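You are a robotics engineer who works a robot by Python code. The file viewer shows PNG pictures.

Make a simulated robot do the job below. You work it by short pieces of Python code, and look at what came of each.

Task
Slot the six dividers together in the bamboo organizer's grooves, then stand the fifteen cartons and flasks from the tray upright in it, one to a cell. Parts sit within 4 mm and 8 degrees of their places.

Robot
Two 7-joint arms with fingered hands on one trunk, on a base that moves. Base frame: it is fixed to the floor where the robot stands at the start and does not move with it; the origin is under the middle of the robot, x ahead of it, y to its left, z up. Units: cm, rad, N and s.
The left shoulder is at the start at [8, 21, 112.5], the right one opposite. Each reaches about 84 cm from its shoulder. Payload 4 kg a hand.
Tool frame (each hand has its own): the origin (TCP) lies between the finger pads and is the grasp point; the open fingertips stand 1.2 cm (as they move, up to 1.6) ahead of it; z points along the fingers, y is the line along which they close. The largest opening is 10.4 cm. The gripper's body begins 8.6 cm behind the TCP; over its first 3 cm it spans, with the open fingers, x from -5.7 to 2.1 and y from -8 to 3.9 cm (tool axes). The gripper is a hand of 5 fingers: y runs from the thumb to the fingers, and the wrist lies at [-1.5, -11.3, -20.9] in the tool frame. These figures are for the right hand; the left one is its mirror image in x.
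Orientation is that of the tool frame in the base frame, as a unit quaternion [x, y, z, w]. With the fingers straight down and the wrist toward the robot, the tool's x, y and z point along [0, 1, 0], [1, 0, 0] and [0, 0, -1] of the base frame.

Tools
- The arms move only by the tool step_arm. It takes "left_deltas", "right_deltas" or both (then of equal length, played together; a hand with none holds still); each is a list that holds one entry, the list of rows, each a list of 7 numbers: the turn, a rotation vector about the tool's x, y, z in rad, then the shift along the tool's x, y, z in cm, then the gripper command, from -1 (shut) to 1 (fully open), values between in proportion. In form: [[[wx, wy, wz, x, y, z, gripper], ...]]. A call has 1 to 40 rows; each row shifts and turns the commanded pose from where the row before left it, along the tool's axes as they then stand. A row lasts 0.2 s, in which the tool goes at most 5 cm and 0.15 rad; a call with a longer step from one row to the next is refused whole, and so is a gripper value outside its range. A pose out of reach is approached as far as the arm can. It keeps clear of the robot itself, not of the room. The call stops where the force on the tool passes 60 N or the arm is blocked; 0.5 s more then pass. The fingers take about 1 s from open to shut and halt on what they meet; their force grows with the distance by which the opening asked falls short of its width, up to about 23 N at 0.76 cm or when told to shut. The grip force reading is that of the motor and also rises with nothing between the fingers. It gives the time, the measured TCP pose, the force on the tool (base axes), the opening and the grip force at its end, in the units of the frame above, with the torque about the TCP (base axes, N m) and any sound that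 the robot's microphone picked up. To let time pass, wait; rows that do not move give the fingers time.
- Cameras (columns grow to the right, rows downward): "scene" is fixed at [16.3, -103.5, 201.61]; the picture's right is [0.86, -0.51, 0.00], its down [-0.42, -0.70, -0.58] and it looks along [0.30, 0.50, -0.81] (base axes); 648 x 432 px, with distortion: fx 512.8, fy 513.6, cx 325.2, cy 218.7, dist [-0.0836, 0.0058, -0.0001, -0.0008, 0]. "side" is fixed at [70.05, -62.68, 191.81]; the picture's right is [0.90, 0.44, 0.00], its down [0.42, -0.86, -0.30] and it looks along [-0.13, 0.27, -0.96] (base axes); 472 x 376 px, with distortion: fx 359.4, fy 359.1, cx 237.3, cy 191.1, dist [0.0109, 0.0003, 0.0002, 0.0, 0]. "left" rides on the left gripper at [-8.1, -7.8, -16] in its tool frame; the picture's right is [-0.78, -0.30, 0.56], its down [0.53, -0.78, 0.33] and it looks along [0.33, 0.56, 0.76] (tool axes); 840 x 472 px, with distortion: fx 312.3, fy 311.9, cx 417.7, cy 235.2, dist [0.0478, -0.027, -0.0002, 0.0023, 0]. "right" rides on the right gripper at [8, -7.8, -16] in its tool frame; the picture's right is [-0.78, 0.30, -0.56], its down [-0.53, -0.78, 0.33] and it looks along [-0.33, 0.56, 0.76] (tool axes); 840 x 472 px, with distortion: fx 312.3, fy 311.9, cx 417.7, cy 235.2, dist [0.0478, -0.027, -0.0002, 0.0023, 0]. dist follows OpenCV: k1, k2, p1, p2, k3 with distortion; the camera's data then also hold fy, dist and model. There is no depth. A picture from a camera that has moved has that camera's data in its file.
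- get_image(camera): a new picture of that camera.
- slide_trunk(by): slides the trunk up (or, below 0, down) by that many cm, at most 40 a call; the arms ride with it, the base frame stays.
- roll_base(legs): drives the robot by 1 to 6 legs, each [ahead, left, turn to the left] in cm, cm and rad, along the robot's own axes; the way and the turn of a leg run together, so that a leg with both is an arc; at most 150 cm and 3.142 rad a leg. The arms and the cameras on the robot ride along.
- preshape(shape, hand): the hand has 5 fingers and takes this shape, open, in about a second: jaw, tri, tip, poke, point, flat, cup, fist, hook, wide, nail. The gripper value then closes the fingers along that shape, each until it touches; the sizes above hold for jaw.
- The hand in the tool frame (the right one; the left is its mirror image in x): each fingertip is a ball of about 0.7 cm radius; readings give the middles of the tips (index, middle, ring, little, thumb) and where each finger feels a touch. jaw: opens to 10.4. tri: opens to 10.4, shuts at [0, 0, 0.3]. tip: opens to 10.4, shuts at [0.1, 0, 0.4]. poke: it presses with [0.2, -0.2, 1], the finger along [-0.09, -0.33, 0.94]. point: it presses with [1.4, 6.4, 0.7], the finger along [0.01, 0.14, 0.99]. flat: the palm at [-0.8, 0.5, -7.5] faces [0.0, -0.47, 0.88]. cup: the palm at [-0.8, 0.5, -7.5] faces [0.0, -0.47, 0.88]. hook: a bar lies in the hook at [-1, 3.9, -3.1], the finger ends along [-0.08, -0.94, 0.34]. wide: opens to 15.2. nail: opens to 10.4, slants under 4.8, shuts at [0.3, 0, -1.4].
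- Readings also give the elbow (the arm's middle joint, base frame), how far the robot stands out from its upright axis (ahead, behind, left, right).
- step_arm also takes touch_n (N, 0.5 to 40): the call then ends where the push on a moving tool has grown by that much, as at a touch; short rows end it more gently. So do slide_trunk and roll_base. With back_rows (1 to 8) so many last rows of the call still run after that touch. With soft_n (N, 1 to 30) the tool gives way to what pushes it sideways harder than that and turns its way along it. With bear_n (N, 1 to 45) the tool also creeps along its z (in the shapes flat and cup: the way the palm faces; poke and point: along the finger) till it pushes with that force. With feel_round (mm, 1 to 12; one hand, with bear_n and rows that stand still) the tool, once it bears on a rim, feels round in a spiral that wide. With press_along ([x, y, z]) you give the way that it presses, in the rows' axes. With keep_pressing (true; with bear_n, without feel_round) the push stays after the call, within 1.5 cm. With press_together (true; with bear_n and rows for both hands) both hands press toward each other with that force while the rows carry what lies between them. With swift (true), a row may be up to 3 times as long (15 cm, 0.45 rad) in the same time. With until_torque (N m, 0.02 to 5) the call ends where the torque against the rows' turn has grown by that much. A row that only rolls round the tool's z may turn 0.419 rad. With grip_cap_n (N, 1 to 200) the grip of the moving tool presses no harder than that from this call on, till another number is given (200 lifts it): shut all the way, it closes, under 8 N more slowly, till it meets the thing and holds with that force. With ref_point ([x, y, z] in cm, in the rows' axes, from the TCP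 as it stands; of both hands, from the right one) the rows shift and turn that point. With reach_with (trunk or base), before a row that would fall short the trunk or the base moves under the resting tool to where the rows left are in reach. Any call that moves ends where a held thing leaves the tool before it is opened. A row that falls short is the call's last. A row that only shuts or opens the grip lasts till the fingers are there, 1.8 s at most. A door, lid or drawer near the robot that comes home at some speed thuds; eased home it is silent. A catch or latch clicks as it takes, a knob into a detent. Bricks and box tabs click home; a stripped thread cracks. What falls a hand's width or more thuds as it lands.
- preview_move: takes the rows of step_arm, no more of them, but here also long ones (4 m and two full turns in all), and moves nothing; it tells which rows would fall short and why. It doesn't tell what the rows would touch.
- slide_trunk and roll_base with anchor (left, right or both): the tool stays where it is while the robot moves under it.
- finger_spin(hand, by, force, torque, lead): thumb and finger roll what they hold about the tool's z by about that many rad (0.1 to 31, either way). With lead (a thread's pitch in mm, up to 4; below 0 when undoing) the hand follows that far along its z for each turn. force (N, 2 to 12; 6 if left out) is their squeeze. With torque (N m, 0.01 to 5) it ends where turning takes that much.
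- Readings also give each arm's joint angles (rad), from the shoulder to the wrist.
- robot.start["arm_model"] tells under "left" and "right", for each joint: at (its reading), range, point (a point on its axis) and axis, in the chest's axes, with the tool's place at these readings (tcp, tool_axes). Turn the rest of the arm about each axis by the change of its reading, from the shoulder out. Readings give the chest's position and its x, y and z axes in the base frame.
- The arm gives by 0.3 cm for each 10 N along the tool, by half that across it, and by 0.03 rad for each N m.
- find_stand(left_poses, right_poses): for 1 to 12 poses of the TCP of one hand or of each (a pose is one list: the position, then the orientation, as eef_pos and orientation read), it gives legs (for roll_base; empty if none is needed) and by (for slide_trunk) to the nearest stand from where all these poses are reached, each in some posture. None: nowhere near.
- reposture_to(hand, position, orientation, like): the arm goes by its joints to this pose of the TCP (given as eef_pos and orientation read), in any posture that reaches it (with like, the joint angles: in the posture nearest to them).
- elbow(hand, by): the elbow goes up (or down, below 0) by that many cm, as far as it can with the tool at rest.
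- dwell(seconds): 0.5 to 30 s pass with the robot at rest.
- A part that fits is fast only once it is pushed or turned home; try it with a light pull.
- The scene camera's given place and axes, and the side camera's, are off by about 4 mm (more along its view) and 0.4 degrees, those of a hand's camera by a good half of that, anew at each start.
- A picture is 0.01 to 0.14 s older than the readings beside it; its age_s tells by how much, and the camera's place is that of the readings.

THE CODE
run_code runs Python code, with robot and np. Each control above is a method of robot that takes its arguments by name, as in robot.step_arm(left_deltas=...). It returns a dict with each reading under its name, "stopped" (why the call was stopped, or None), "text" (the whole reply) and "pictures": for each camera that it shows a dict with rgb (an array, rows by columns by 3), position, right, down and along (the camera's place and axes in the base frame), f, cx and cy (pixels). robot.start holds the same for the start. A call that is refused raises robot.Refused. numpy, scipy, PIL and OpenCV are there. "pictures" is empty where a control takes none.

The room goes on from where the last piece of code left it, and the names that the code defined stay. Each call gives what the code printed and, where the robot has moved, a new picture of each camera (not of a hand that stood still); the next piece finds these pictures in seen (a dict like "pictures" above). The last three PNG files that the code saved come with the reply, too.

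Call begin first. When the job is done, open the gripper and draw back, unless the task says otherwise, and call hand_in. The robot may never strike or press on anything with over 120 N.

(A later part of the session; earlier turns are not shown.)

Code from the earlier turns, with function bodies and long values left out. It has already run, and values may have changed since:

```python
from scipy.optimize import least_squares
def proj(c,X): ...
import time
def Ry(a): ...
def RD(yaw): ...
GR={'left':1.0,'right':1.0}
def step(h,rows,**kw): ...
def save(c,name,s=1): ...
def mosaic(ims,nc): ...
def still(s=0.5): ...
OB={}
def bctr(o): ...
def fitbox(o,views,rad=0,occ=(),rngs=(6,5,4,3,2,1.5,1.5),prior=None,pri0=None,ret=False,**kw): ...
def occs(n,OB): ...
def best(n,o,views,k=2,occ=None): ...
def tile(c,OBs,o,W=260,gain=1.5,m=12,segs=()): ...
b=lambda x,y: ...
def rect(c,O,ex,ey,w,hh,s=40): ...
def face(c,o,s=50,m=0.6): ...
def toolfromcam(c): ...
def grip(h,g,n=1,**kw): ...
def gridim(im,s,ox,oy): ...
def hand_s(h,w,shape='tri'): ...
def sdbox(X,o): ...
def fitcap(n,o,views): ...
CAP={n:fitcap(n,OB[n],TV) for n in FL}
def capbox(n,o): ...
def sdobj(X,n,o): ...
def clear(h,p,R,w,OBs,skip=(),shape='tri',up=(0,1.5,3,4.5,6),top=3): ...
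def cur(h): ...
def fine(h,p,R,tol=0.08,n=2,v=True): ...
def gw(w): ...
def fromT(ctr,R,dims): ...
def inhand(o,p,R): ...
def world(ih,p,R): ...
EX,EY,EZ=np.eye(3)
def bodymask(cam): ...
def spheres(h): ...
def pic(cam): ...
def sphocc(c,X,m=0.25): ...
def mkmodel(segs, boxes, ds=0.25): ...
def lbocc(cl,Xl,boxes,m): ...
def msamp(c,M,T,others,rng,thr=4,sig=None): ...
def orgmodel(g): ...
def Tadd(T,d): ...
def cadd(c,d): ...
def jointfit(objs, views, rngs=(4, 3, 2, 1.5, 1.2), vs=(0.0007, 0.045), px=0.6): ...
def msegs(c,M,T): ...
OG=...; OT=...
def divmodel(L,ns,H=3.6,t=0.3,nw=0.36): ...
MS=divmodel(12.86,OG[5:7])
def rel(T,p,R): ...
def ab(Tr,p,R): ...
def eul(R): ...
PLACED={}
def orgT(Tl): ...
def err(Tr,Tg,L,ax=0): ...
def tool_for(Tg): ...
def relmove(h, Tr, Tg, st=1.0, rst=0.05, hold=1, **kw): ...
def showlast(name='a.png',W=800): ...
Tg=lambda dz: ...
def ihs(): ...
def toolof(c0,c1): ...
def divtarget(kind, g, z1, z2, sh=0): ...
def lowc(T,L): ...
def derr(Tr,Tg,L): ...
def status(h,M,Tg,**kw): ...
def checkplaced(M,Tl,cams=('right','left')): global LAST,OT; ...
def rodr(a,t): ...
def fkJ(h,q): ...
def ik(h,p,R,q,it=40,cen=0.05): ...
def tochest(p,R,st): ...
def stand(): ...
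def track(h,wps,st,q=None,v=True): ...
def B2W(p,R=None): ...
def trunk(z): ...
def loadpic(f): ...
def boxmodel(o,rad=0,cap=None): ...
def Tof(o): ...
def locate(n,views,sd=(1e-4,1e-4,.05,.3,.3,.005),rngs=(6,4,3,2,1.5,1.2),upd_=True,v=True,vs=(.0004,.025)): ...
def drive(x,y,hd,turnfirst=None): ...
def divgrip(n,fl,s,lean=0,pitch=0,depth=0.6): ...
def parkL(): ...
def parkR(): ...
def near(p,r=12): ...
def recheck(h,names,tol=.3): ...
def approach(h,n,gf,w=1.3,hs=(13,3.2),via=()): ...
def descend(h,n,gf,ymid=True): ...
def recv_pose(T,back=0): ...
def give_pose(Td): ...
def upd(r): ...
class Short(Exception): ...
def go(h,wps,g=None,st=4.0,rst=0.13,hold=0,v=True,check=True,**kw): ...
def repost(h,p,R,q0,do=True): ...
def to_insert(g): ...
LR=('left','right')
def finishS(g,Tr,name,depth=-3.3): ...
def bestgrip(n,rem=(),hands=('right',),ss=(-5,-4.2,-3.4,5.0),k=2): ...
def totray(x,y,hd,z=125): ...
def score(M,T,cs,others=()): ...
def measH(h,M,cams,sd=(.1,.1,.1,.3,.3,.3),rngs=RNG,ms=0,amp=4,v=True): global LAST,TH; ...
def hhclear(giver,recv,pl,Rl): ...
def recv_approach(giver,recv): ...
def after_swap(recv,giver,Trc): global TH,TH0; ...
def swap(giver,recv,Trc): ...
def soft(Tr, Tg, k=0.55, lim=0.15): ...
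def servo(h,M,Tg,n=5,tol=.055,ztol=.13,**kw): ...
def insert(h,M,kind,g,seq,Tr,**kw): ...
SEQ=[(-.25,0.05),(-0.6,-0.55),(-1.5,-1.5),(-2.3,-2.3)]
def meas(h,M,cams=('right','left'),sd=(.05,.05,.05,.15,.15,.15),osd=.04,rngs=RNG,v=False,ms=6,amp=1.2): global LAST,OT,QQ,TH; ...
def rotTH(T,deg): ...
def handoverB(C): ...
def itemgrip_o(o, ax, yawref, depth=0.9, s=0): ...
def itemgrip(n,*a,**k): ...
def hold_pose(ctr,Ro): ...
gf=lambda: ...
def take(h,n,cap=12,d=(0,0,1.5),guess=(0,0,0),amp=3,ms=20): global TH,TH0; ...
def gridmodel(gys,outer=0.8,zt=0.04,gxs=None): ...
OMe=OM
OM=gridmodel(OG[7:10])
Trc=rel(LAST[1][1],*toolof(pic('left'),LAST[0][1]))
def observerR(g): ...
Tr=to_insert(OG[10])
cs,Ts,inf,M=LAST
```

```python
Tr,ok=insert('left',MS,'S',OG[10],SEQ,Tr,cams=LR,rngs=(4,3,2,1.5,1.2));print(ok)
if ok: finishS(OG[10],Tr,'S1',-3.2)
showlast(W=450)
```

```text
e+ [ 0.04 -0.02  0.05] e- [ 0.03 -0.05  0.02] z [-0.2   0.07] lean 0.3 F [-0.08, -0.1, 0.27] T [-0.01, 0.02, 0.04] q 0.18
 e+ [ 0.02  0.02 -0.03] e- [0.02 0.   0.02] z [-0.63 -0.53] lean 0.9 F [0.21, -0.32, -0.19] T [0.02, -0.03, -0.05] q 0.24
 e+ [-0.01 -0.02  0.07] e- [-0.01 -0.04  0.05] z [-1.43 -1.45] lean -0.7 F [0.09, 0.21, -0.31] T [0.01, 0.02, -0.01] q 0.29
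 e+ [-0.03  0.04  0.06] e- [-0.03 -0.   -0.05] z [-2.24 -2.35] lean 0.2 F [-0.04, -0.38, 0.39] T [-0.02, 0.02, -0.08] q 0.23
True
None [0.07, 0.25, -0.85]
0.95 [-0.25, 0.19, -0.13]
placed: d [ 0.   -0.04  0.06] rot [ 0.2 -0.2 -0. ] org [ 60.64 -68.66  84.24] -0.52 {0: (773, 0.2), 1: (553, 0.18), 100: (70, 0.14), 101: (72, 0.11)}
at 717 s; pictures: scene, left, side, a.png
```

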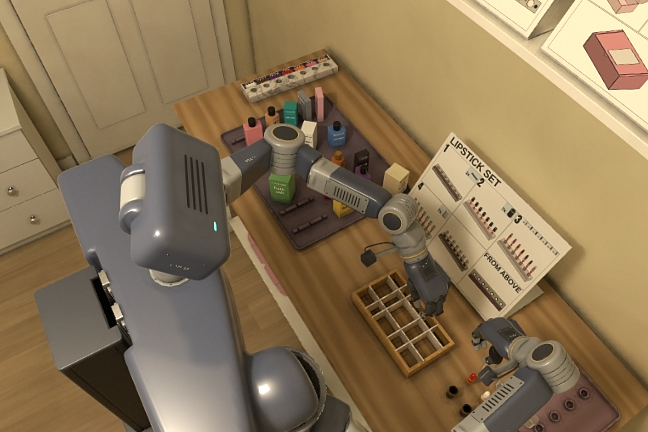

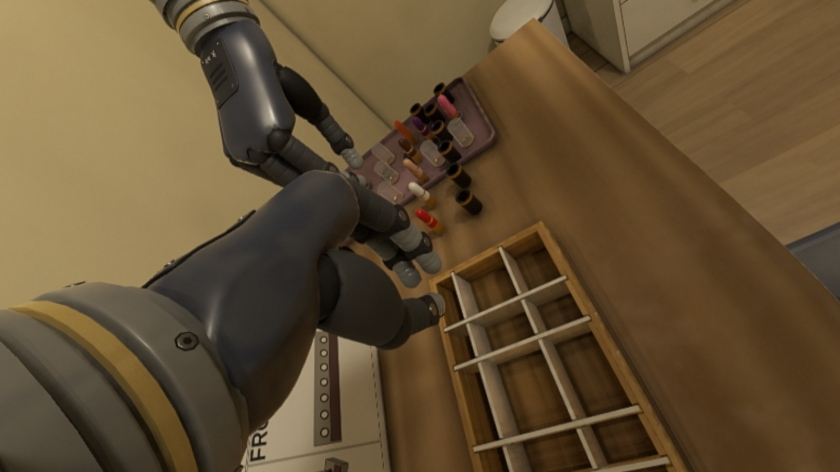

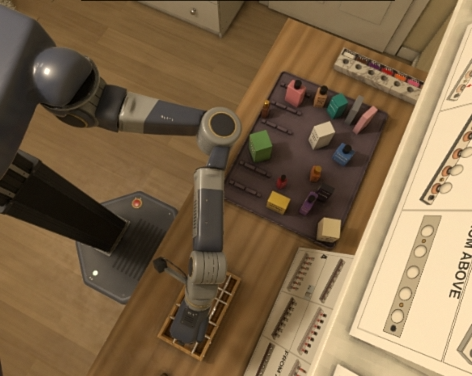

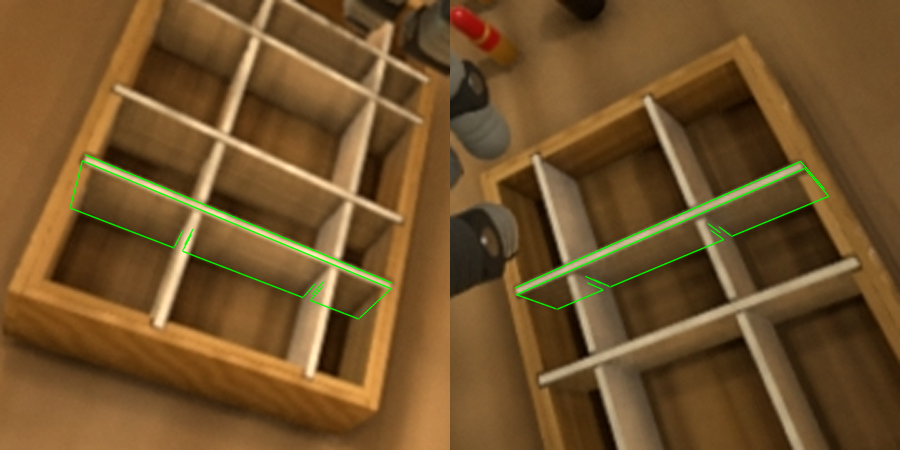

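```python
OM=gridmodel(OG[7:11]);GV=[pic('left'),pic('right')]
go('left',[((64,-48,100),RD(-80))],v=False);still();GV.append(pic('left'))
go('left',[((58,-36,108),RD(-50))],v=False)
for p,yaw in [((66,-74,93),60),((68,-66,92),60),((64,-78,93),10),((56,-76,93),10),((66,-70,92),0),((70,-82,94),0)]:
    go('right',[(p,RD(yaw))],v=False);still();GV.append(pic('right'))
(OT,),cs,inf=jointfit([dict(M=OM,T=OT,sd=[1e-5,1e-5,.01,.2,.2,.05])],GV,rngs=(3,2,1.5,1.2));print(OT[0],eul(OT[1]),inf['q'])
# per-divider fit of the top edge line: sideways offset and height at both ends
nseg0=len(OMe['segs']);P_=OM['P'];isdiv=(P_[:,13]>=nseg0)&(np.abs(P_[:,2]-0.04)<1e-6)
for ax,gs,half in((0,OG[5:7],OG[1]/2),(1,OG[7:11],OG[0]/2)):
    for g in gs:
        sel=isdiv&(np.abs(P_[:,ax]-g)<.2)&(np.abs(P_[:,3+ax])<.1)
        def res(x):
            out=[]
            for (i,j),s in inf['S'].items():
                k=sel[s[0]]
                if not k.any(): continue
                Pl=P_[s[0][k],:3].copy();f=Pl[:,1-ax]/half/2+.5;sg=np.sign(Pl[:,ax]-g)
                Pl[:,ax]+=x[0]*(1-f)+x[1]*f+sg*x[4]/2;Pl[:,2]+=x[2]*(1-f)+x[3]*f
                out.append(((proj(cs[j],OT[0]+Pl@OT[1].T)-s[1][k])*s[2][k]).sum(1))
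            return np.concatenate(out)
        s=least_squares(res,np.zeros(5),loss='cauchy',f_scale=.4);print('LS'[ax],round(g,2),'side',s.x[:2].round(2),'top above rim',(s.x[2:4]+.04).round(2),'thick',round(.3+s.x[4],2),len(s.fun))
save(mosaic([rect(cs[i],OT[0]+OT[1]@[7.5,13,0],-OT[1][:,1],-OT[1][:,0],26,15,30) for i in(3,5)],2),'a.png')
```

```text
[ 60.645 -68.671  84.262] [ 0.     0.001 -0.458] {0: (602, 0.2), 1: (831, 0.19), 2: (926, 0.19), 3: (996, 0.21), 4: (626, 0.26), 5: (823, 0.31), 6: (721, 0.19), 7: (752, 0.27), 8: (433, 0.26)}
L -2.14 side [-0.01  0.02] top above rim [ 0.01 -0.  ] thick 0.33 517
L 3.75 side [0.02 0.05] top above rim [0.05 0.02] thick 0.29 509
S 6.94 side [-0.03 -0.02] top above rim [0.05 0.05] thick 0.32 247
S 4.05 side [-0.02 -0.01] top above rim [0.05 0.05] thick 0.32 287
S -2.35 side [0.03 0.03] top above rim [0.06 0.08] thick 0.29 291
S -6.03 side [-0.03 -0.03] top above rim [0.08 0.09] thick 0.3 236
at 732 s; pictures: scene, right, left, side, a.png
```

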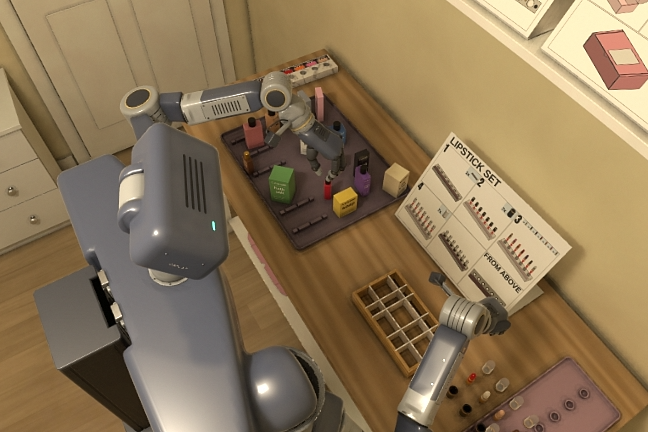

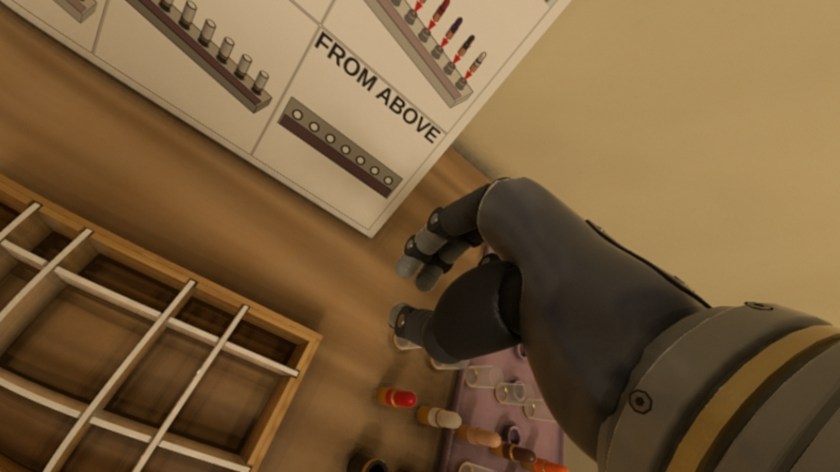

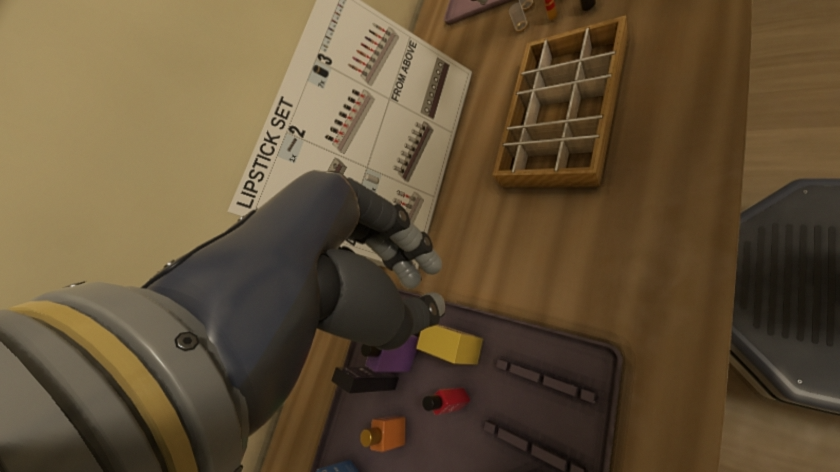

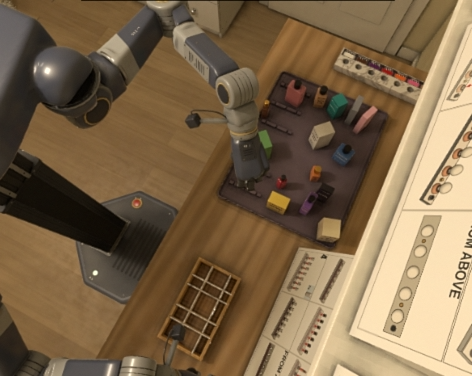

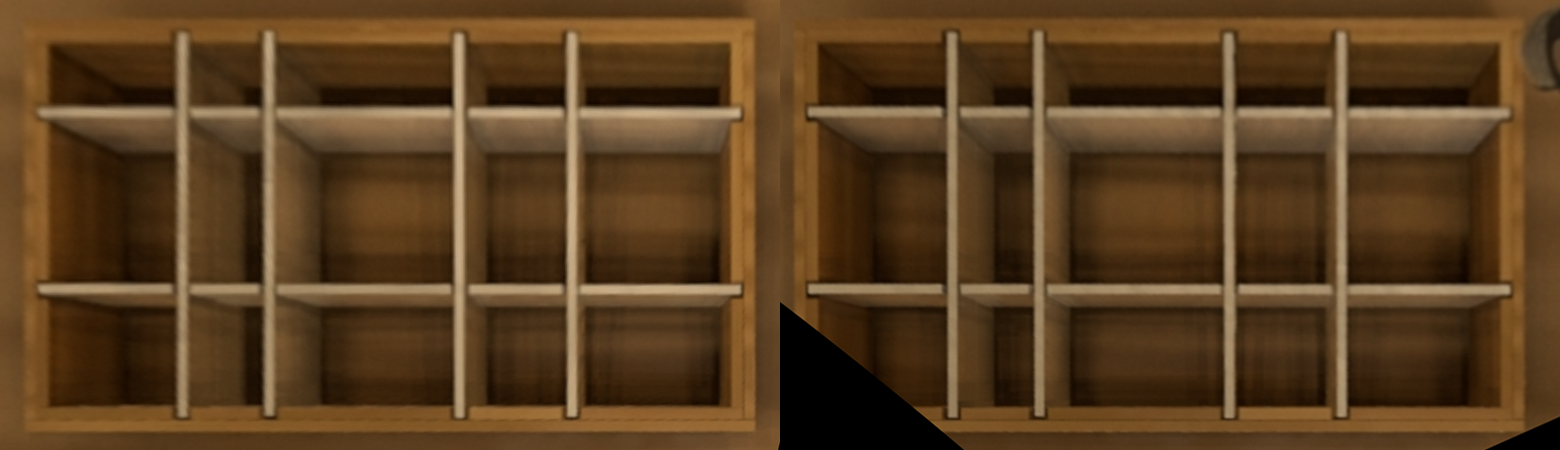

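```python
GX=np.array([OG[5],OG[6]+.03]);GY=OG[7:11]+[-.02,-.01,.03,-.03];OM=gridmodel(GY,gxs=GX,zt=.04)
xe=[-OG[0]/2,GX[0]-.15,GX[0]+.15,GX[1]-.15,GX[1]+.15,OG[0]/2];ye=[OG[1]/2]+[v for g in GY for v in(g+.15,g-.15)]+[-OG[1]/2]
GRID=[['teal','orange','yellow','tan','blue'],['white','purple','green','rose','cream'],['black','red','grey','brown','pinkbox']]
CELL={};FO={}
for i,row in enumerate(GRID):
    for j,n in enumerate(row):
        cx,cy=(xe[2*i]+xe[2*i+1])/2,(ye[2*j]+ye[2*j+1])/2;sx,sy=xe[2*i+1]-xe[2*i],ye[2*j]-ye[2*j+1];o=OB[n]
        a=0 if abs(o[4]-sx)+abs(o[5]-sy)<abs(o[5]-sx)+abs(o[4]-sy) else 90
        CELL[n]=(cx,cy,sx,sy,a);d=(o[4],o[5]) if a==0 else (o[5],o[4])
        w=OT[0]+OT[1]@[cx,cy,0];FO[n]=np.array([w[0],w[1],OT[0][2]-3.56,np.radians(a+eul(OT[1])[2]),*o[4:7]])
        print(n,np.round([sx-d[0],sy-d[1]],2),end='; ')
NAMES=list(CELL);OPT={}
def clr_all(h,p,R,w,OBs,n):
    return {k:d for d,k in clear(h,p,R,w,OBs,(n,),up=(0,2,4,6),top=20)}
for n in NAMES:
    OPT[n]=[]
    for h,ref in(('right',40),('left',-40)):
        for ax in(0,1):
            for dep in(0.9,0.55):
                face=OB[n][4] if ax==0 else OB[n][5]
                if face<2.3 or (face<2.6 and n!='red'): continue
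                p,R,yaw,w=itemgrip(n,ax,ref,dep);p2,R2,yaw2,_=itemgrip_o(FO[n],ax,ref,dep)
                OPT[n].append(dict(h=h,ax=ax,dep=dep,yaw=yaw,yaw2=yaw2,w=w,pk=clr_all(h,p,R,w+1.3,OB,n),pl=clr_all(h,p2,R2,w+.7,FO,n)))
def evalseq(seq,hands=('right',),cap=1.2):
    tot=0;out=[]
    for k,n in enumerate(seq):
        b=None
        for o in OPT[n]:
            if o['h'] not in hands: continue
            a=min([o['pk'].get(m,9) for m in seq[k+1:]]+[9]);c=min([o['pl'].get(m,9) for m in seq[:k]]+[9])
            sc=-(max(0,cap-a)**2+1.5*max(0,cap-c)**2)-(.05 if o['dep']<.8 else 0)-(.02 if o['h']=='left' else 0)
            if b is None or sc>b[0]: b=(sc,o,a,c)
        cx,cy=CELL[n][:2]
        occ=sum(1 for m in seq[:k] if CELL[m][0]<=cx+.1 and CELL[m][1]>=cy-.1 and abs(CELL[m][1]-cy)<6.5 and abs(CELL[m][0]-cx)<5.5)
        tot+=b[0]-.02*occ;out.append((n,b[1],b[2],b[3],occ))
    return tot,out
def anneal(hands,its=6000,seed=0):
    rs=np.random.RandomState(seed);seq=sorted(NAMES,key=lambda n:OB[n][6]);cur_=evalseq(seq,hands)[0];bst=(cur_,seq)
    for it in range(its):
        s=list(seq);x=s.pop(rs.randint(15));s.insert(rs.randint(15),x);v=evalseq(s,hands)[0]
        if v>cur_ or rs.rand()<np.exp((v-cur_)/(.3*(1-it/its)+.005)): seq,cur_=s,v
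        if cur_>bst[0]: bst=(cur_,seq)
    return bst
for hands in(('right',),('right','left')):
    v,seq=max(anneal(hands,seed=s) for s in range(2));print('\n',hands,round(v,2))
    for n,o,a,c,occ in evalseq(seq,hands)[1]: print(f"{n:8s} {o['h']} ax{o['ax']} dep {o['dep']} pickyaw {o['yaw']:.0f} placeyaw {o['yaw2']:.0f} w {o['w']:.2f} pick {a} place {c} occ {occ}")
```

```text
teal [0.25 0.25]; orange [0.27 0.22]; yellow [0.23 0.21]; tan [0.27 0.28]; blue [0.24 0.26]; white [0.26 0.24]; purple [0.27 0.29]; green [0.28 0.23]; rose [0.27 0.3 ]; cream [0.26 0.2 ]; black [0.25 0.31]; red [0.24 0.23]; grey [0.18 0.23]; brown [0.2  0.27]; pinkbox [0.18 0.24]; 
 ('right',) -27.14
red      right ax0 dep 0.9 pickyaw -37 placeyaw -0 w 1.92 pick 0.99 place 9 occ 0
black    right ax0 dep 0.55 pickyaw 88 placeyaw -0 w 1.90 pick 0.81 place 2.0 occ 0
brown    right ax0 dep 0.9 pickyaw 2 placeyaw -0 w 1.95 pick 5.18 place 6.94 occ 0
orange   right ax0 dep 0.9 pickyaw 18 placeyaw 90 w 2.36 pick 3.1 place 2.78 occ 0
yellow   right ax0 dep 0.9 pickyaw 90 placeyaw -0 w 3.56 pick 2.56 place 2.08 occ 1
tan      right ax1 dep 0.9 pickyaw 108 placeyaw -0 w 3.52 pick 1.42 place 0.89 occ 1
blue     right ax0 dep 0.9 pickyaw 77 placeyaw -0 w 3.55 pick 4.48 place 1.66 occ 1
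teal     right ax0 dep 0.55 pickyaw 53 placeyaw -0 w 3.54 pick 0.45 place 2.28 occ 0
cream    right ax1 dep 0.9 pickyaw 17 placeyaw 90 w 4.96 pick 3.64 place 1.53 occ 2
white    right ax0 dep 0.9 pickyaw -44 placeyaw 90 w 4.06 pick 9 place 1.26 occ 1
pinkbox  right ax0 dep 0.55 pickyaw -22 placeyaw -0 w 1.98 pick 0.46 place 0.95 occ 2
grey     right ax0 dep 0.9 pickyaw -2 placeyaw -0 w 1.98 pick 9 place 2.47 occ 1
green    right ax1 dep 0.55 pickyaw -46 placeyaw 90 w 5.83 pick 9 place 0.74 occ 2
rose     right ax1 dep 0.55 pickyaw -10 placeyaw -0 w 5.35 pick 9 place -1.11 occ 3
purple   right ax0 dep 0.55 pickyaw -6 placeyaw 90 w 2.29 pick 9 place -2.13 occ 3

 ('right', 'left') -21.52
tan      right ax1 dep 0.9 pickyaw 108 placeyaw -0 w 3.52 pick 1.42 place 9 occ 0
orange   left ax0 dep 0.9 pickyaw 18 placeyaw -90 w 2.36 pick 3.44 place 2.73 occ 0
brown    right ax0 dep 0.9 pickyaw 2 placeyaw -0 w 1.95 pick 5.18 place 3.24 occ 0
blue     right ax0 dep 0.9 pickyaw 77 placeyaw -0 w 3.55 pick 4.48 place 1.66 occ 1
cream    right ax1 dep 0.9 pickyaw 17 placeyaw 90 w 4.96 pick 3.64 place 1.53 occ 2
pinkbox  right ax0 dep 0.55 pickyaw -22 placeyaw -0 w 1.98 pick 0.46 place 0.95 occ 2
rose     right ax0 dep 0.55 pickyaw 80 placeyaw 90 w 3.14 pick 7.42 place -0.81 occ 1
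yellow   left ax0 dep 0.9 pickyaw -90 placeyaw -0 w 3.56 pick 1.14 place 1.43 occ 1
teal     left ax0 dep 0.9 pickyaw -127 placeyaw -0 w 3.54 pick 1.46 place 2.07 occ 0
red      right ax0 dep 0.9 pickyaw -37 placeyaw -0 w 1.92 pick 4.39 place 3.08 occ 0
grey     right ax0 dep 0.9 pickyaw -2 placeyaw -0 w 1.98 pick 7.76 place 2.47 occ 1
purple   right ax0 dep 0.9 pickyaw -6 placeyaw 90 w 2.29 pick 2.3 place 1.34 occ 2
green    right ax0 dep 0.55 pickyaw 44 placeyaw -0 w 5.34 pick 9 place -1.11 occ 3
black    right ax0 dep 0.9 pickyaw 88 placeyaw -0 w 1.90 pick 9 place 1.87 occ 0
white    left ax0 dep 0.9 pickyaw -44 placeyaw -90 w 4.06 pick 9 place -0.85 occ 1
at 732 s; pictures: none, as the robot has not moved
```

```python
def gpose(n,o,op,yaw):
    R=RD(yaw)@Ry(op['pitch']);top=o[2]+o[6]+(CAP[n][1] if op['cap'] else 0)
    return np.array([o[0],o[1],top-op['dep']-.35])+RD(yaw)[:,0]*op['s']-R@[0,0,.35],R
def gyaw(o,ax,ref): return (np.degrees(o[3])+(90 if ax==0 else 0)-ref+90)%180-90+ref
def mkopts(n):
    L_=[]
    for h,ref in(('right',40),('left',-40)):
        for ax in(0,1):
            for cap in((0,1) if n in CAP else (0,)):
                face=OB[n][4] if ax==0 else OB[n][5];w=2*CAP[n][0] if cap else (OB[n][5] if ax==0 else OB[n][4])
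                if not cap and (face<2.3 or (face<2.6 and n!='red')): continue
                sm=0 if cap or n in CAP else max(0,min(1.0,face/2-1.5))
                for dep,s,pitch in [(0.9,0,0),(0.55,0,0),(0.7,0,-15),(0.7,0,15)]+([(0.55,sm,0),(0.55,-sm,0)] if sm>.3 else []):
                    if cap and (dep>.6): continue
                    op=dict(h=h,ax=ax,cap=cap,dep=dep,s=s,pitch=pitch,w=w,yaw=gyaw(OB[n],ax,ref),yaw2=gyaw(FO[n],ax,ref))
                    pk=clr_all(h,*gpose(n,OB[n],op,op['yaw']),w+1.3,OB,n);p2,R2=gpose(n,FO[n],op,op['yaw2'])
                    if clear(h,p2,R2,w+1.3,{n:FO[n]},up=(0,))[0][0]<.3: continue
                    for drop in(0,.6,1.2,1.8):
                        pl=clr_all(h,p2+[0,0,drop],R2,w+.7,FO,n)
                        pen=.05*(dep<.8)+.03*(h=='left')+.25*cap+.08*(pitch!=0)+.05*(s!=0)+.12*drop+.05*drop**2
                        L_.append(dict(op,drop=drop,pen=pen,pk=np.array([pk.get(m,9) for m in NAMES]),pl=np.array([pl.get(m,9) for m in NAMES])))
    return L_
t=time.time();OPT={n:mkopts(n) for n in NAMES};print(time.time()-t)
def pack(): 
    global PK,PL,PEN,ISL
    PK={n:np.array([o['pk'] for o in OPT[n]]) for n in OPT};PL={n:np.array([o['pl'] for o in OPT[n]]) for n in OPT};PEN={n:np.array([o['pen'] for o in OPT[n]]) for n in OPT};ISL={n:np.array([o['h']=='left' for o in OPT[n]]) for n in OPT}
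pack();IX={n:i for i,n in enumerate(NAMES)};MEMO={}
def stepcost(n,done,hands):
    key=(n,done,hands)
    if key not in MEMO:
        dn=[IX[m] for m in done];rest=[i for i in range(15) if i not in dn and i!=IX[n]]
        a=PK[n][:,rest].min(1) if rest else np.full(len(PEN[n]),9.);c=PL[n][:,dn].min(1) if dn else np.full(len(PEN[n]),9.)
        sc=1.5*np.maximum(0,1.1-a)**2+2*np.maximum(0,.9-c)**2+PEN[n]+(0 if 'left' in hands else 99*ISL[n]);k=int(sc.argmin());cx,cy=CELL[n][:2]
        occ=sum(1 for m in done if CELL[m][0]<=cx+.1 and CELL[m][1]>=cy-.1 and abs(CELL[m][1]-cy)<6.5 and abs(CELL[m][0]-cx)<5.5)
        MEMO[key]=(sc[k]+.03*occ,k,a[k],c[k],occ)
    return MEMO[key]
def beam(hands,done0=frozenset(),W=1500):
    B={done0:(0,[])}
    for d in range(15-len(done0)):
        N={}
        for done,(v,seq) in B.items():
            for n in NAMES:
                if n in done: continue
                v2=v+stepcost(n,done,hands)[0];k=done|{n}
                if k not in N or v2<N[k][0]: N[k]=(v2,seq+[n])
        B=dict(sorted(N.items(),key=lambda x:x[1][0])[:W])
    v,seq=list(B.values())[0];done=done0;plan=[];print(hands,round(v,2))
    for n in seq:
        _,k,a,c,occ=stepcost(n,done,hands);o=OPT[n][k];done=done|{n};plan.append((n,o))
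        print(f"{n:8s} {o['h']} ax{o['ax']} cap{o['cap']} dep {o['dep']} s {o['s']:.1f} pitch {o['pitch']} drop {o['drop']} yaw {o['yaw']:.0f}->{o['yaw2']:.0f} w {o['w']:.2f} pick {a} place {c} occ {occ}")
    return plan
PLAN_R=beam(('right',),W=7000);print(time.time()-t)
PLAN_B=beam(('right','left'),W=7000)
```

```text
11.202767133712769
('right',) 2.62
brown    right ax0 cap0 dep 0.9 s 0.0 pitch 0 drop 0 yaw 2->-0 w 1.95 pick 5.18 place 9.0 occ 0
red      right ax0 cap0 dep 0.9 s 0.0 pitch 0 drop 0 yaw -37->-0 w 1.92 pick 0.99 place 4.14 occ 0
black    right ax0 cap0 dep 0.55 s -0.5 pitch 0 drop 0 yaw 88->-0 w 1.90 pick 1.24 place 1.62 occ 0
orange   right ax0 cap0 dep 0.9 s 0.0 pitch 0 drop 0 yaw 18->90 w 2.36 pick 3.1 place 2.78 occ 0
yellow   right ax0 cap0 dep 0.9 s 0.0 pitch 0 drop 0 yaw 90->-0 w 3.56 pick 2.56 place 2.08 occ 1
tan      right ax1 cap0 dep 0.9 s 0.0 pitch 0 drop 0 yaw 108->-0 w 3.52 pick 1.42 place 0.89 occ 1
blue     right ax0 cap0 dep 0.9 s 0.0 pitch 0 drop 0 yaw 77->-0 w 3.55 pick 4.48 place 1.66 occ 1
cream    right ax1 cap0 dep 0.9 s 0.0 pitch 0 drop 0 yaw 17->90 w 4.96 pick 3.64 place 1.53 occ 2
teal     right ax0 cap0 dep 0.55 s 0.5 pitch 0 drop 0 yaw 53->-0 w 3.54 pick 0.88 place 2.6 occ 0
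white    right ax0 cap0 dep 0.9 s 0.0 pitch 0 drop 0 yaw -44->90 w 4.06 pick 9.33 place 1.26 occ 1
pinkbox  right ax0 cap0 dep 0.55 s 1.0 pitch 0 drop 0 yaw -22->-0 w 1.98 pick 0.75 place 0.95 occ 2
rose     right ax0 cap1 dep 0.55 s 0.0 pitch 0 drop 0 yaw 80->90 w 2.32 pick 9.0 place 1.31 occ 2
grey     right ax0 cap0 dep 0.9 s 0.0 pitch 0 drop 0 yaw -2->-0 w 1.98 pick 9.0 place 2.47 occ 1
purple   right ax0 cap1 dep 0.55 s 0.0 pitch 0 drop 1.8 yaw -6->90 w 1.84 pick 15.68 place 0.75 occ 3
green    right ax0 cap0 dep 0.55 s 0.0 pitch 0 drop 1.8 yaw 44->-0 w 5.34 pick 9.0 place 0.69 occ 3
40.890931367874146
('right', 'left') 2.44
tan      right ax1 cap0 dep 0.9 s 0.0 pitch 0 drop 0 yaw 108->-0 w 3.52 pick 1.42 place 9.0 occ 0
brown    right ax0 cap0 dep 0.9 s 0.0 pitch 0 drop 0 yaw 2->-0 w 1.95 pick 5.18 place 3.24 occ 0
red      right ax0 cap0 dep 0.9 s 0.0 pitch 0 drop 0 yaw -37->-0 w 1.92 pick 0.99 place 4.14 occ 0
black    right ax0 cap0 dep 0.55 s -0.5 pitch 0 drop 0 yaw 88->-0 w 1.90 pick 1.24 place 1.62 occ 0
orange   right ax0 cap0 dep 0.9 s 0.0 pitch 0 drop 0 yaw 18->90 w 2.36 pick 3.1 place 2.78 occ 0
teal     left ax0 cap0 dep 0.9 s 0.0 pitch 0 drop 0 yaw -127->-0 w 3.54 pick 1.46 place 2.07 occ 0
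white    right ax0 cap0 dep 0.9 s 0.0 pitch 0 drop 0 yaw -44->90 w 4.06 pick 2.87 place 1.26 occ 1
blue     right ax0 cap0 dep 0.9 s 0.0 pitch 0 drop 0 yaw 77->-0 w 3.55 pick 5.08 place 1.66 occ 1
cream    right ax1 cap0 dep 0.9 s 0.0 pitch 0 drop 0 yaw 17->90 w 4.96 pick 3.64 place 1.53 occ 2
pinkbox  right ax0 cap0 dep 0.55 s 1.0 pitch 0 drop 0 yaw -22->-0 w 1.98 pick 0.75 place 0.95 occ 2
grey     right ax0 cap0 dep 0.9 s 0.0 pitch 0 drop 0 yaw -2->-0 w 1.98 pick 9.0 place 2.47 occ 1
rose     right ax0 cap1 dep 0.55 s 0.0 pitch 0 drop 0 yaw 80->90 w 2.32 pick 9.0 place 1.31 occ 1
yellow   left ax0 cap0 dep 0.9 s 0.0 pitch 0 drop 0 yaw -90->-0 w 3.56 pick 3.1 place 1.43 occ 1
purple   left ax0 cap1 dep 0.55 s 0.0 pitch 0 drop 1.8 yaw -6->-90 w 1.84 pick 15.75 place 0.9 occ 3
green    right ax0 cap0 dep 0.55 s 0.0 pitch 0 drop 1.8 yaw 44->-0 w 5.34 pick 9.0 place 0.69 occ 3
at 732 s; pictures: none, as the robot has not moved
```

```python
import inspect
c1=pic('scene');c2=pic('side');c3=pic('right');c4=pic('left')
save(c1['rgb'] if False else c1,'s1.png',2) if False else None
import cv2
from PIL import Image
Image.fromarray(cv2.resize(c1['rgb'],None,fx=2,fy=2,interpolation=cv2.INTER_CUBIC)).save('s1.png')
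Image.fromarray(cv2.resize(c2['rgb'],None,fx=2.5,fy=2.5,interpolation=cv2.INTER_CUBIC)).save('s2.png')
Image.fromarray(np.vstack([c3['rgb'],c4['rgb']])).save('s3.png')
```

```text
at 732 s; pictures: s1.png, s2.png, s3.png
```

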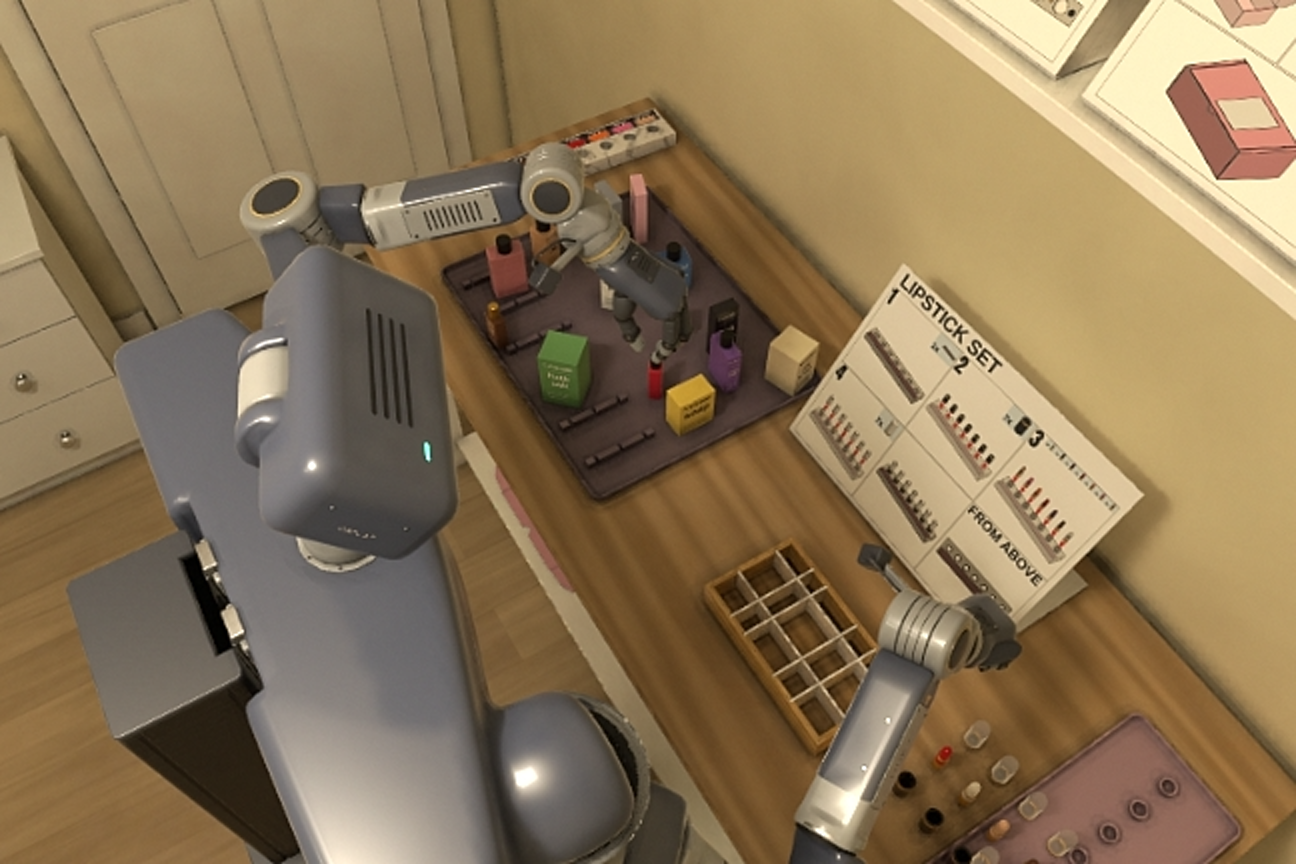

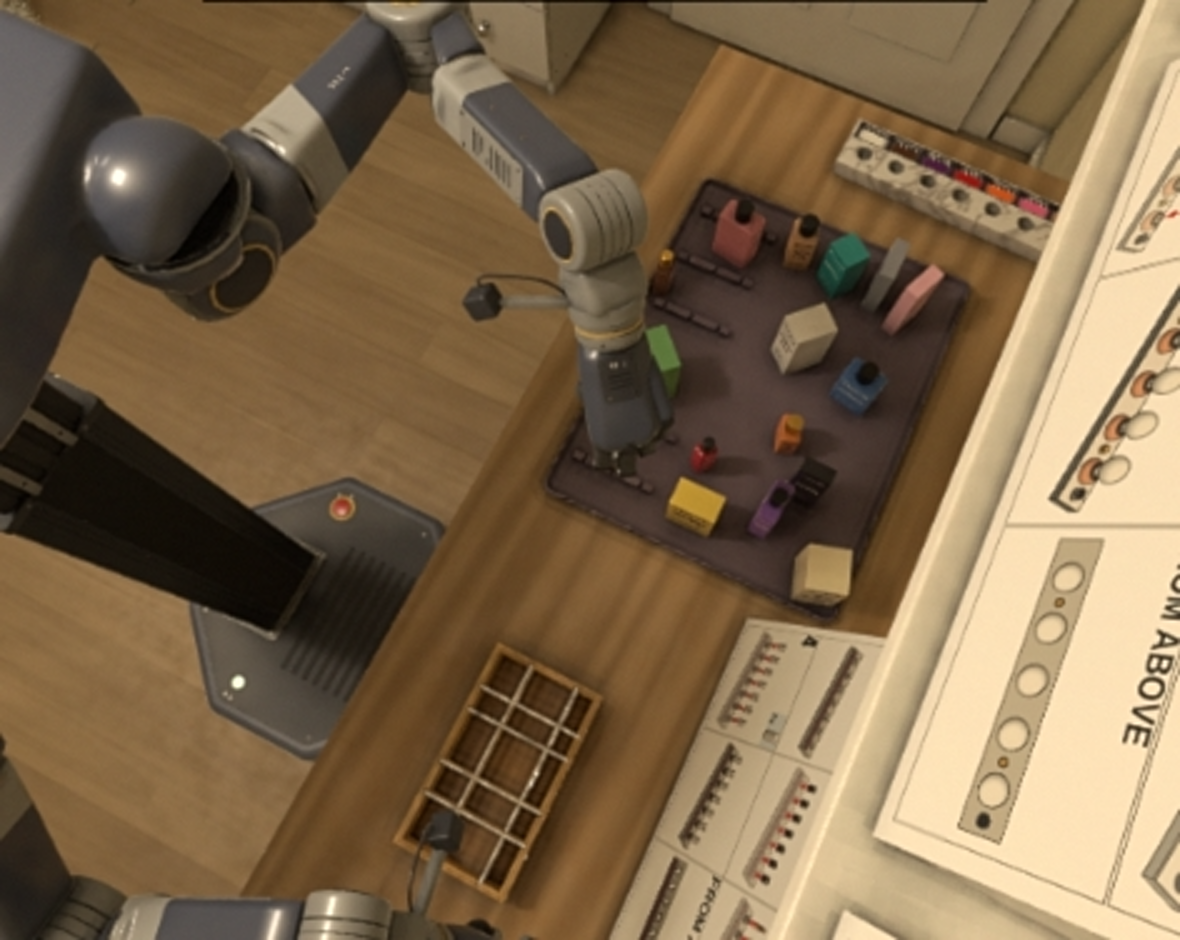

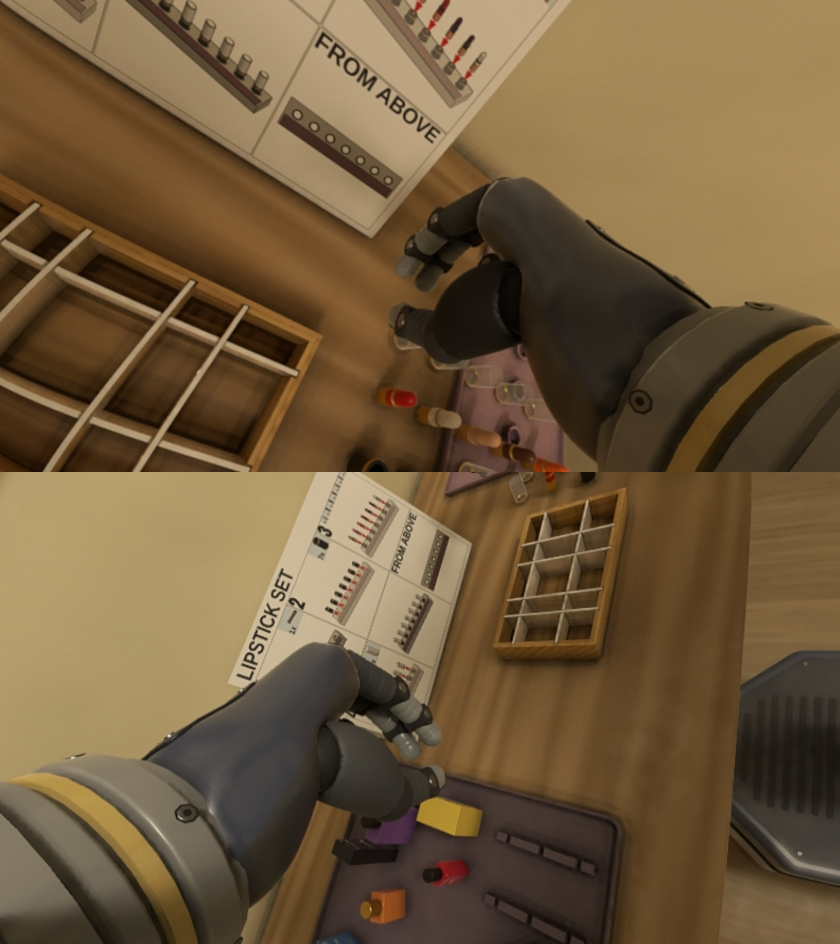

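```python
def clr_all2(h,p,R,w,OBs,n,shape,up=(0,1.5,3,5)):
    S=hand_s(h,w,shape);X=np.vstack([p+S[:,:3]@R.T+[0,0,u_] for u_ in up]);r=np.tile(S[:,3],len(up))
    return {m:float((sdobj(X,m,o)-r).min()) for m,o in OBs.items() if m!=n and np.hypot(o[0]-p[0],o[1]-p[1])<22}
def mkopts2(n,hands=(('right',40),('left',-40)),tippen=.15,cappen=.15):
    L_=[]
    for h,ref in hands:
      for shape in('tri','tip'):
        for ax in(0,1):
            for cap in((0,1) if n in CAP else (0,)):
                face=OB[n][4] if ax==0 else OB[n][5];w=2*CAP[n][0] if cap else (OB[n][5] if ax==0 else OB[n][4])
                if shape=='tri' and not cap and (face<2.3 or (face<2.6 and n!='red')): continue
                if shape=='tri' and cap and CAP[n][0]<1.1: continue
                sm=0 if cap or n in CAP or shape=='tip' else max(0,min(1.0,face/2-1.5))
                for dep,s,pitch in [(0.9,0,0),(0.55,0,0),(0.7,0,-15),(0.7,0,15)]+([(0.55,sm,0),(0.55,-sm,0)] if sm>.3 else []):
                    op=dict(h=h,ax=ax,cap=cap,dep=dep,s=s,pitch=pitch,w=w,shape=shape,yaw=gyaw(OB[n],ax,ref),yaw2=gyaw(FO[n],ax,ref))
                    p2,R2=gpose(n,FO[n],op,op['yaw2'])
                    if clear(h,p2,R2,w+1.3,{n:FO[n]},up=(0,),shape=shape)[0][0]<.3: continue
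                    pk=clr_all2(h,*gpose(n,OB[n],op,op['yaw']),w+1.3,OB,n,shape)
                    for drop in(0,.5,1.0,1.5):
                        pl=clr_all2(h,p2+[0,0,drop],R2,w+.6,FO,n,shape)
                        pen=.05*(dep<.8)+.03*(h=='left')+cappen*cap+tippen*(shape=='tip')+.08*(pitch!=0)+.05*(s!=0)+.12*drop+.08*drop**2
                        L_.append(dict(op,drop=drop,pen=pen,pk=np.array([pk.get(m,9) for m in NAMES]),pl=np.array([pl.get(m,9) for m in NAMES])))
    return L_
PLT=.65;PKT=1.0
def stepcost(n,done,hands):
    key=(n,done,hands)
    if key not in MEMO:
        dn=[IX[m] for m in done];rest=[i for i in range(15) if i not in dn and i!=IX[n]]
        a=PK[n][:,rest].min(1) if rest else np.full(len(PEN[n]),9.);c=PL[n][:,dn].min(1) if dn else np.full(len(PEN[n]),9.)
        sc=1.5*np.maximum(0,PKT-a)**2+3*np.maximum(0,PLT-c)**2+PEN[n]+(0 if 'left' in hands else 99*ISL[n]);k=int(sc.argmin());cx,cy=CELL[n][:2]
        occ=sum(1 for m in done if CELL[m][0]<=cx+.1 and CELL[m][1]>=cy-.1 and abs(CELL[m][1]-cy)<6.5 and abs(CELL[m][0]-cx)<5.5)
        MEMO[key]=(sc[k]+.015*occ,k,a[k],c[k],occ)
    return MEMO[key]
def beam(hands,done0=frozenset(),W=1500):
    B={done0:(0,[])}
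    for d in range(15-len(done0)):
        N={}
        for done,(v,seq) in B.items():
            for n in NAMES:
                if n in done: continue
                v2=v+stepcost(n,done,hands)[0];k=done|{n}
                if k not in N or v2<N[k][0]: N[k]=(v2,seq+[n])
        B=dict(sorted(N.items(),key=lambda x:x[1][0])[:W])
    v,seq=list(B.values())[0];done=done0;plan=[];print(hands,round(v,2))
    for n in seq:
        _,k,a,c,occ=stepcost(n,done,hands);o=OPT[n][k];done=done|{n};plan.append((n,o))
        print(f"{n:8s} {o['h']} {o['shape']} ax{o['ax']} cap{o['cap']} dep {o['dep']} s {o['s']:.1f} pitch {o['pitch']} drop {o['drop']} yaw {o['yaw']:.0f}->{o['yaw2']:.0f} w {o['w']:.2f} pick {a:.2f} place {c:.2f} occ {occ}")
    return plan
import time;t0=time.time()
OPT={n:mkopts2(n) for n in NAMES};pack();MEMO={};print(time.time()-t0)
P1=beam(('right',));P2=beam(('right','left'));print(time.time()-t0)
```

```text
15.833581686019897
('right',) 1.31
brown    right tri ax0 cap0 dep 0.9 s 0.0 pitch 0 drop 0 yaw 2->-0 w 1.95 pick 5.18 place 9.00 occ 0
red      right tri ax0 cap0 dep 0.9 s 0.0 pitch 0 drop 0 yaw -37->-0 w 1.92 pick 0.99 place 4.14 occ 0
black    right tri ax0 cap0 dep 0.55 s -0.5 pitch 0 drop 0 yaw 88->-0 w 1.90 pick 1.24 place 1.58 occ 0
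orange   right tri ax0 cap0 dep 0.9 s 0.0 pitch 0 drop 0 yaw 18->90 w 2.36 pick 3.10 place 2.78 occ 0
yellow   right tri ax0 cap0 dep 0.9 s 0.0 pitch 0 drop 0 yaw 90->-0 w 3.56 pick 2.56 place 2.06 occ 1
tan      right tri ax1 cap0 dep 0.9 s 0.0 pitch 0 drop 0 yaw 108->-0 w 3.52 pick 1.42 place 0.86 occ 1
blue     right tri ax0 cap0 dep 0.9 s 0.0 pitch 0 drop 0 yaw 77->-0 w 3.55 pick 4.48 place 1.64 occ 1
teal     right tri ax0 cap0 dep 0.55 s 0.5 pitch 0 drop 0 yaw 53->-0 w 3.54 pick 0.88 place 2.58 occ 0
white    right tri ax0 cap0 dep 0.9 s 0.0 pitch 0 drop 0 yaw -44->90 w 4.06 pick 9.00 place 1.26 occ 1
cream    right tri ax1 cap0 dep 0.9 s 0.0 pitch 0 drop 0 yaw 17->90 w 4.96 pick 3.64 place 1.53 occ 2
pinkbox  right tri ax0 cap0 dep 0.55 s 1.0 pitch 0 drop 0 yaw -22->-0 w 1.98 pick 0.75 place 0.95 occ 2
grey     right tri ax0 cap0 dep 0.9 s 0.0 pitch 0 drop 0 yaw -2->-0 w 1.98 pick 9.00 place 2.46 occ 1
green    right tri ax1 cap0 dep 0.9 s 0.0 pitch 0 drop 0 yaw -46->90 w 5.83 pick 9.00 place 0.68 occ 2
purple   right tip ax1 cap1 dep 0.55 s 0.0 pitch 0 drop 0 yaw 84->-0 w 1.84 pick 9.00 place 0.79 occ 3
rose     right tri ax1 cap1 dep 0.55 s 0.0 pitch 0 drop 0 yaw -10->-0 w 2.32 pick 9.00 place 0.48 occ 3
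('right', 'left') 1.19
red      right tri ax0 cap0 dep 0.9 s 0.0 pitch 0 drop 0 yaw -37->-0 w 1.92 pick 0.99 place 9.00 occ 0
black    right tri ax0 cap0 dep 0.55 s -0.5 pitch 0 drop 0 yaw 88->-0 w 1.90 pick 1.24 place 1.58 occ 0
orange   right tri ax0 cap0 dep 0.9 s 0.0 pitch 0 drop 0 yaw 18->90 w 2.36 pick 3.10 place 2.78 occ 0
yellow   right tri ax0 cap0 dep 0.9 s 0.0 pitch 0 drop 0 yaw 90->-0 w 3.56 pick 2.56 place 2.06 occ 1
tan      right tri ax1 cap0 dep 0.9 s 0.0 pitch 0 drop 0 yaw 108->-0 w 3.52 pick 1.42 place 0.86 occ 1
blue     right tri ax0 cap0 dep 0.9 s 0.0 pitch 0 drop 0 yaw 77->-0 w 3.55 pick 4.48 place 1.64 occ 1
teal     left tri ax0 cap0 dep 0.9 s 0.0 pitch 0 drop 0 yaw -127->-0 w 3.54 pick 1.46 place 2.05 occ 0
white    right tri ax0 cap0 dep 0.9 s 0.0 pitch 0 drop 0 yaw -44->90 w 4.06 pick 9.00 place 1.26 occ 1
cream    right tri ax1 cap0 dep 0.9 s 0.0 pitch 0 drop 0 yaw 17->90 w 4.96 pick 3.64 place 1.53 occ 2
pinkbox  right tip ax1 cap0 dep 0.9 s 0.0 pitch 0 drop 0 yaw 68->90 w 4.92 pick 2.76 place 1.44 occ 1
brown    left tri ax0 cap0 dep 0.9 s 0.0 pitch 0 drop 0 yaw 2->-0 w 1.95 pick 3.59 place 0.67 occ 0
grey     right tri ax0 cap0 dep 0.9 s 0.0 pitch 0 drop 0 yaw -2->-0 w 1.98 pick 9.00 place 2.46 occ 1
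green    right tri ax1 cap0 dep 0.9 s 0.0 pitch 0 drop 0 yaw -46->90 w 5.83 pick 9.00 place 0.68 occ 2
rose     right tri ax1 cap1 dep 0.55 s 0.0 pitch 0 drop 0 yaw -10->-0 w 2.32 pick 9.00 place 0.48 occ 3
purple   right tip ax1 cap1 dep 0.55 s 0.0 pitch 0 drop 0 yaw 84->-0 w 1.84 pick 9.00 place 0.79 occ 3
36.90956234931946
at 732 s; pictures: none, as the robot has not moved
```

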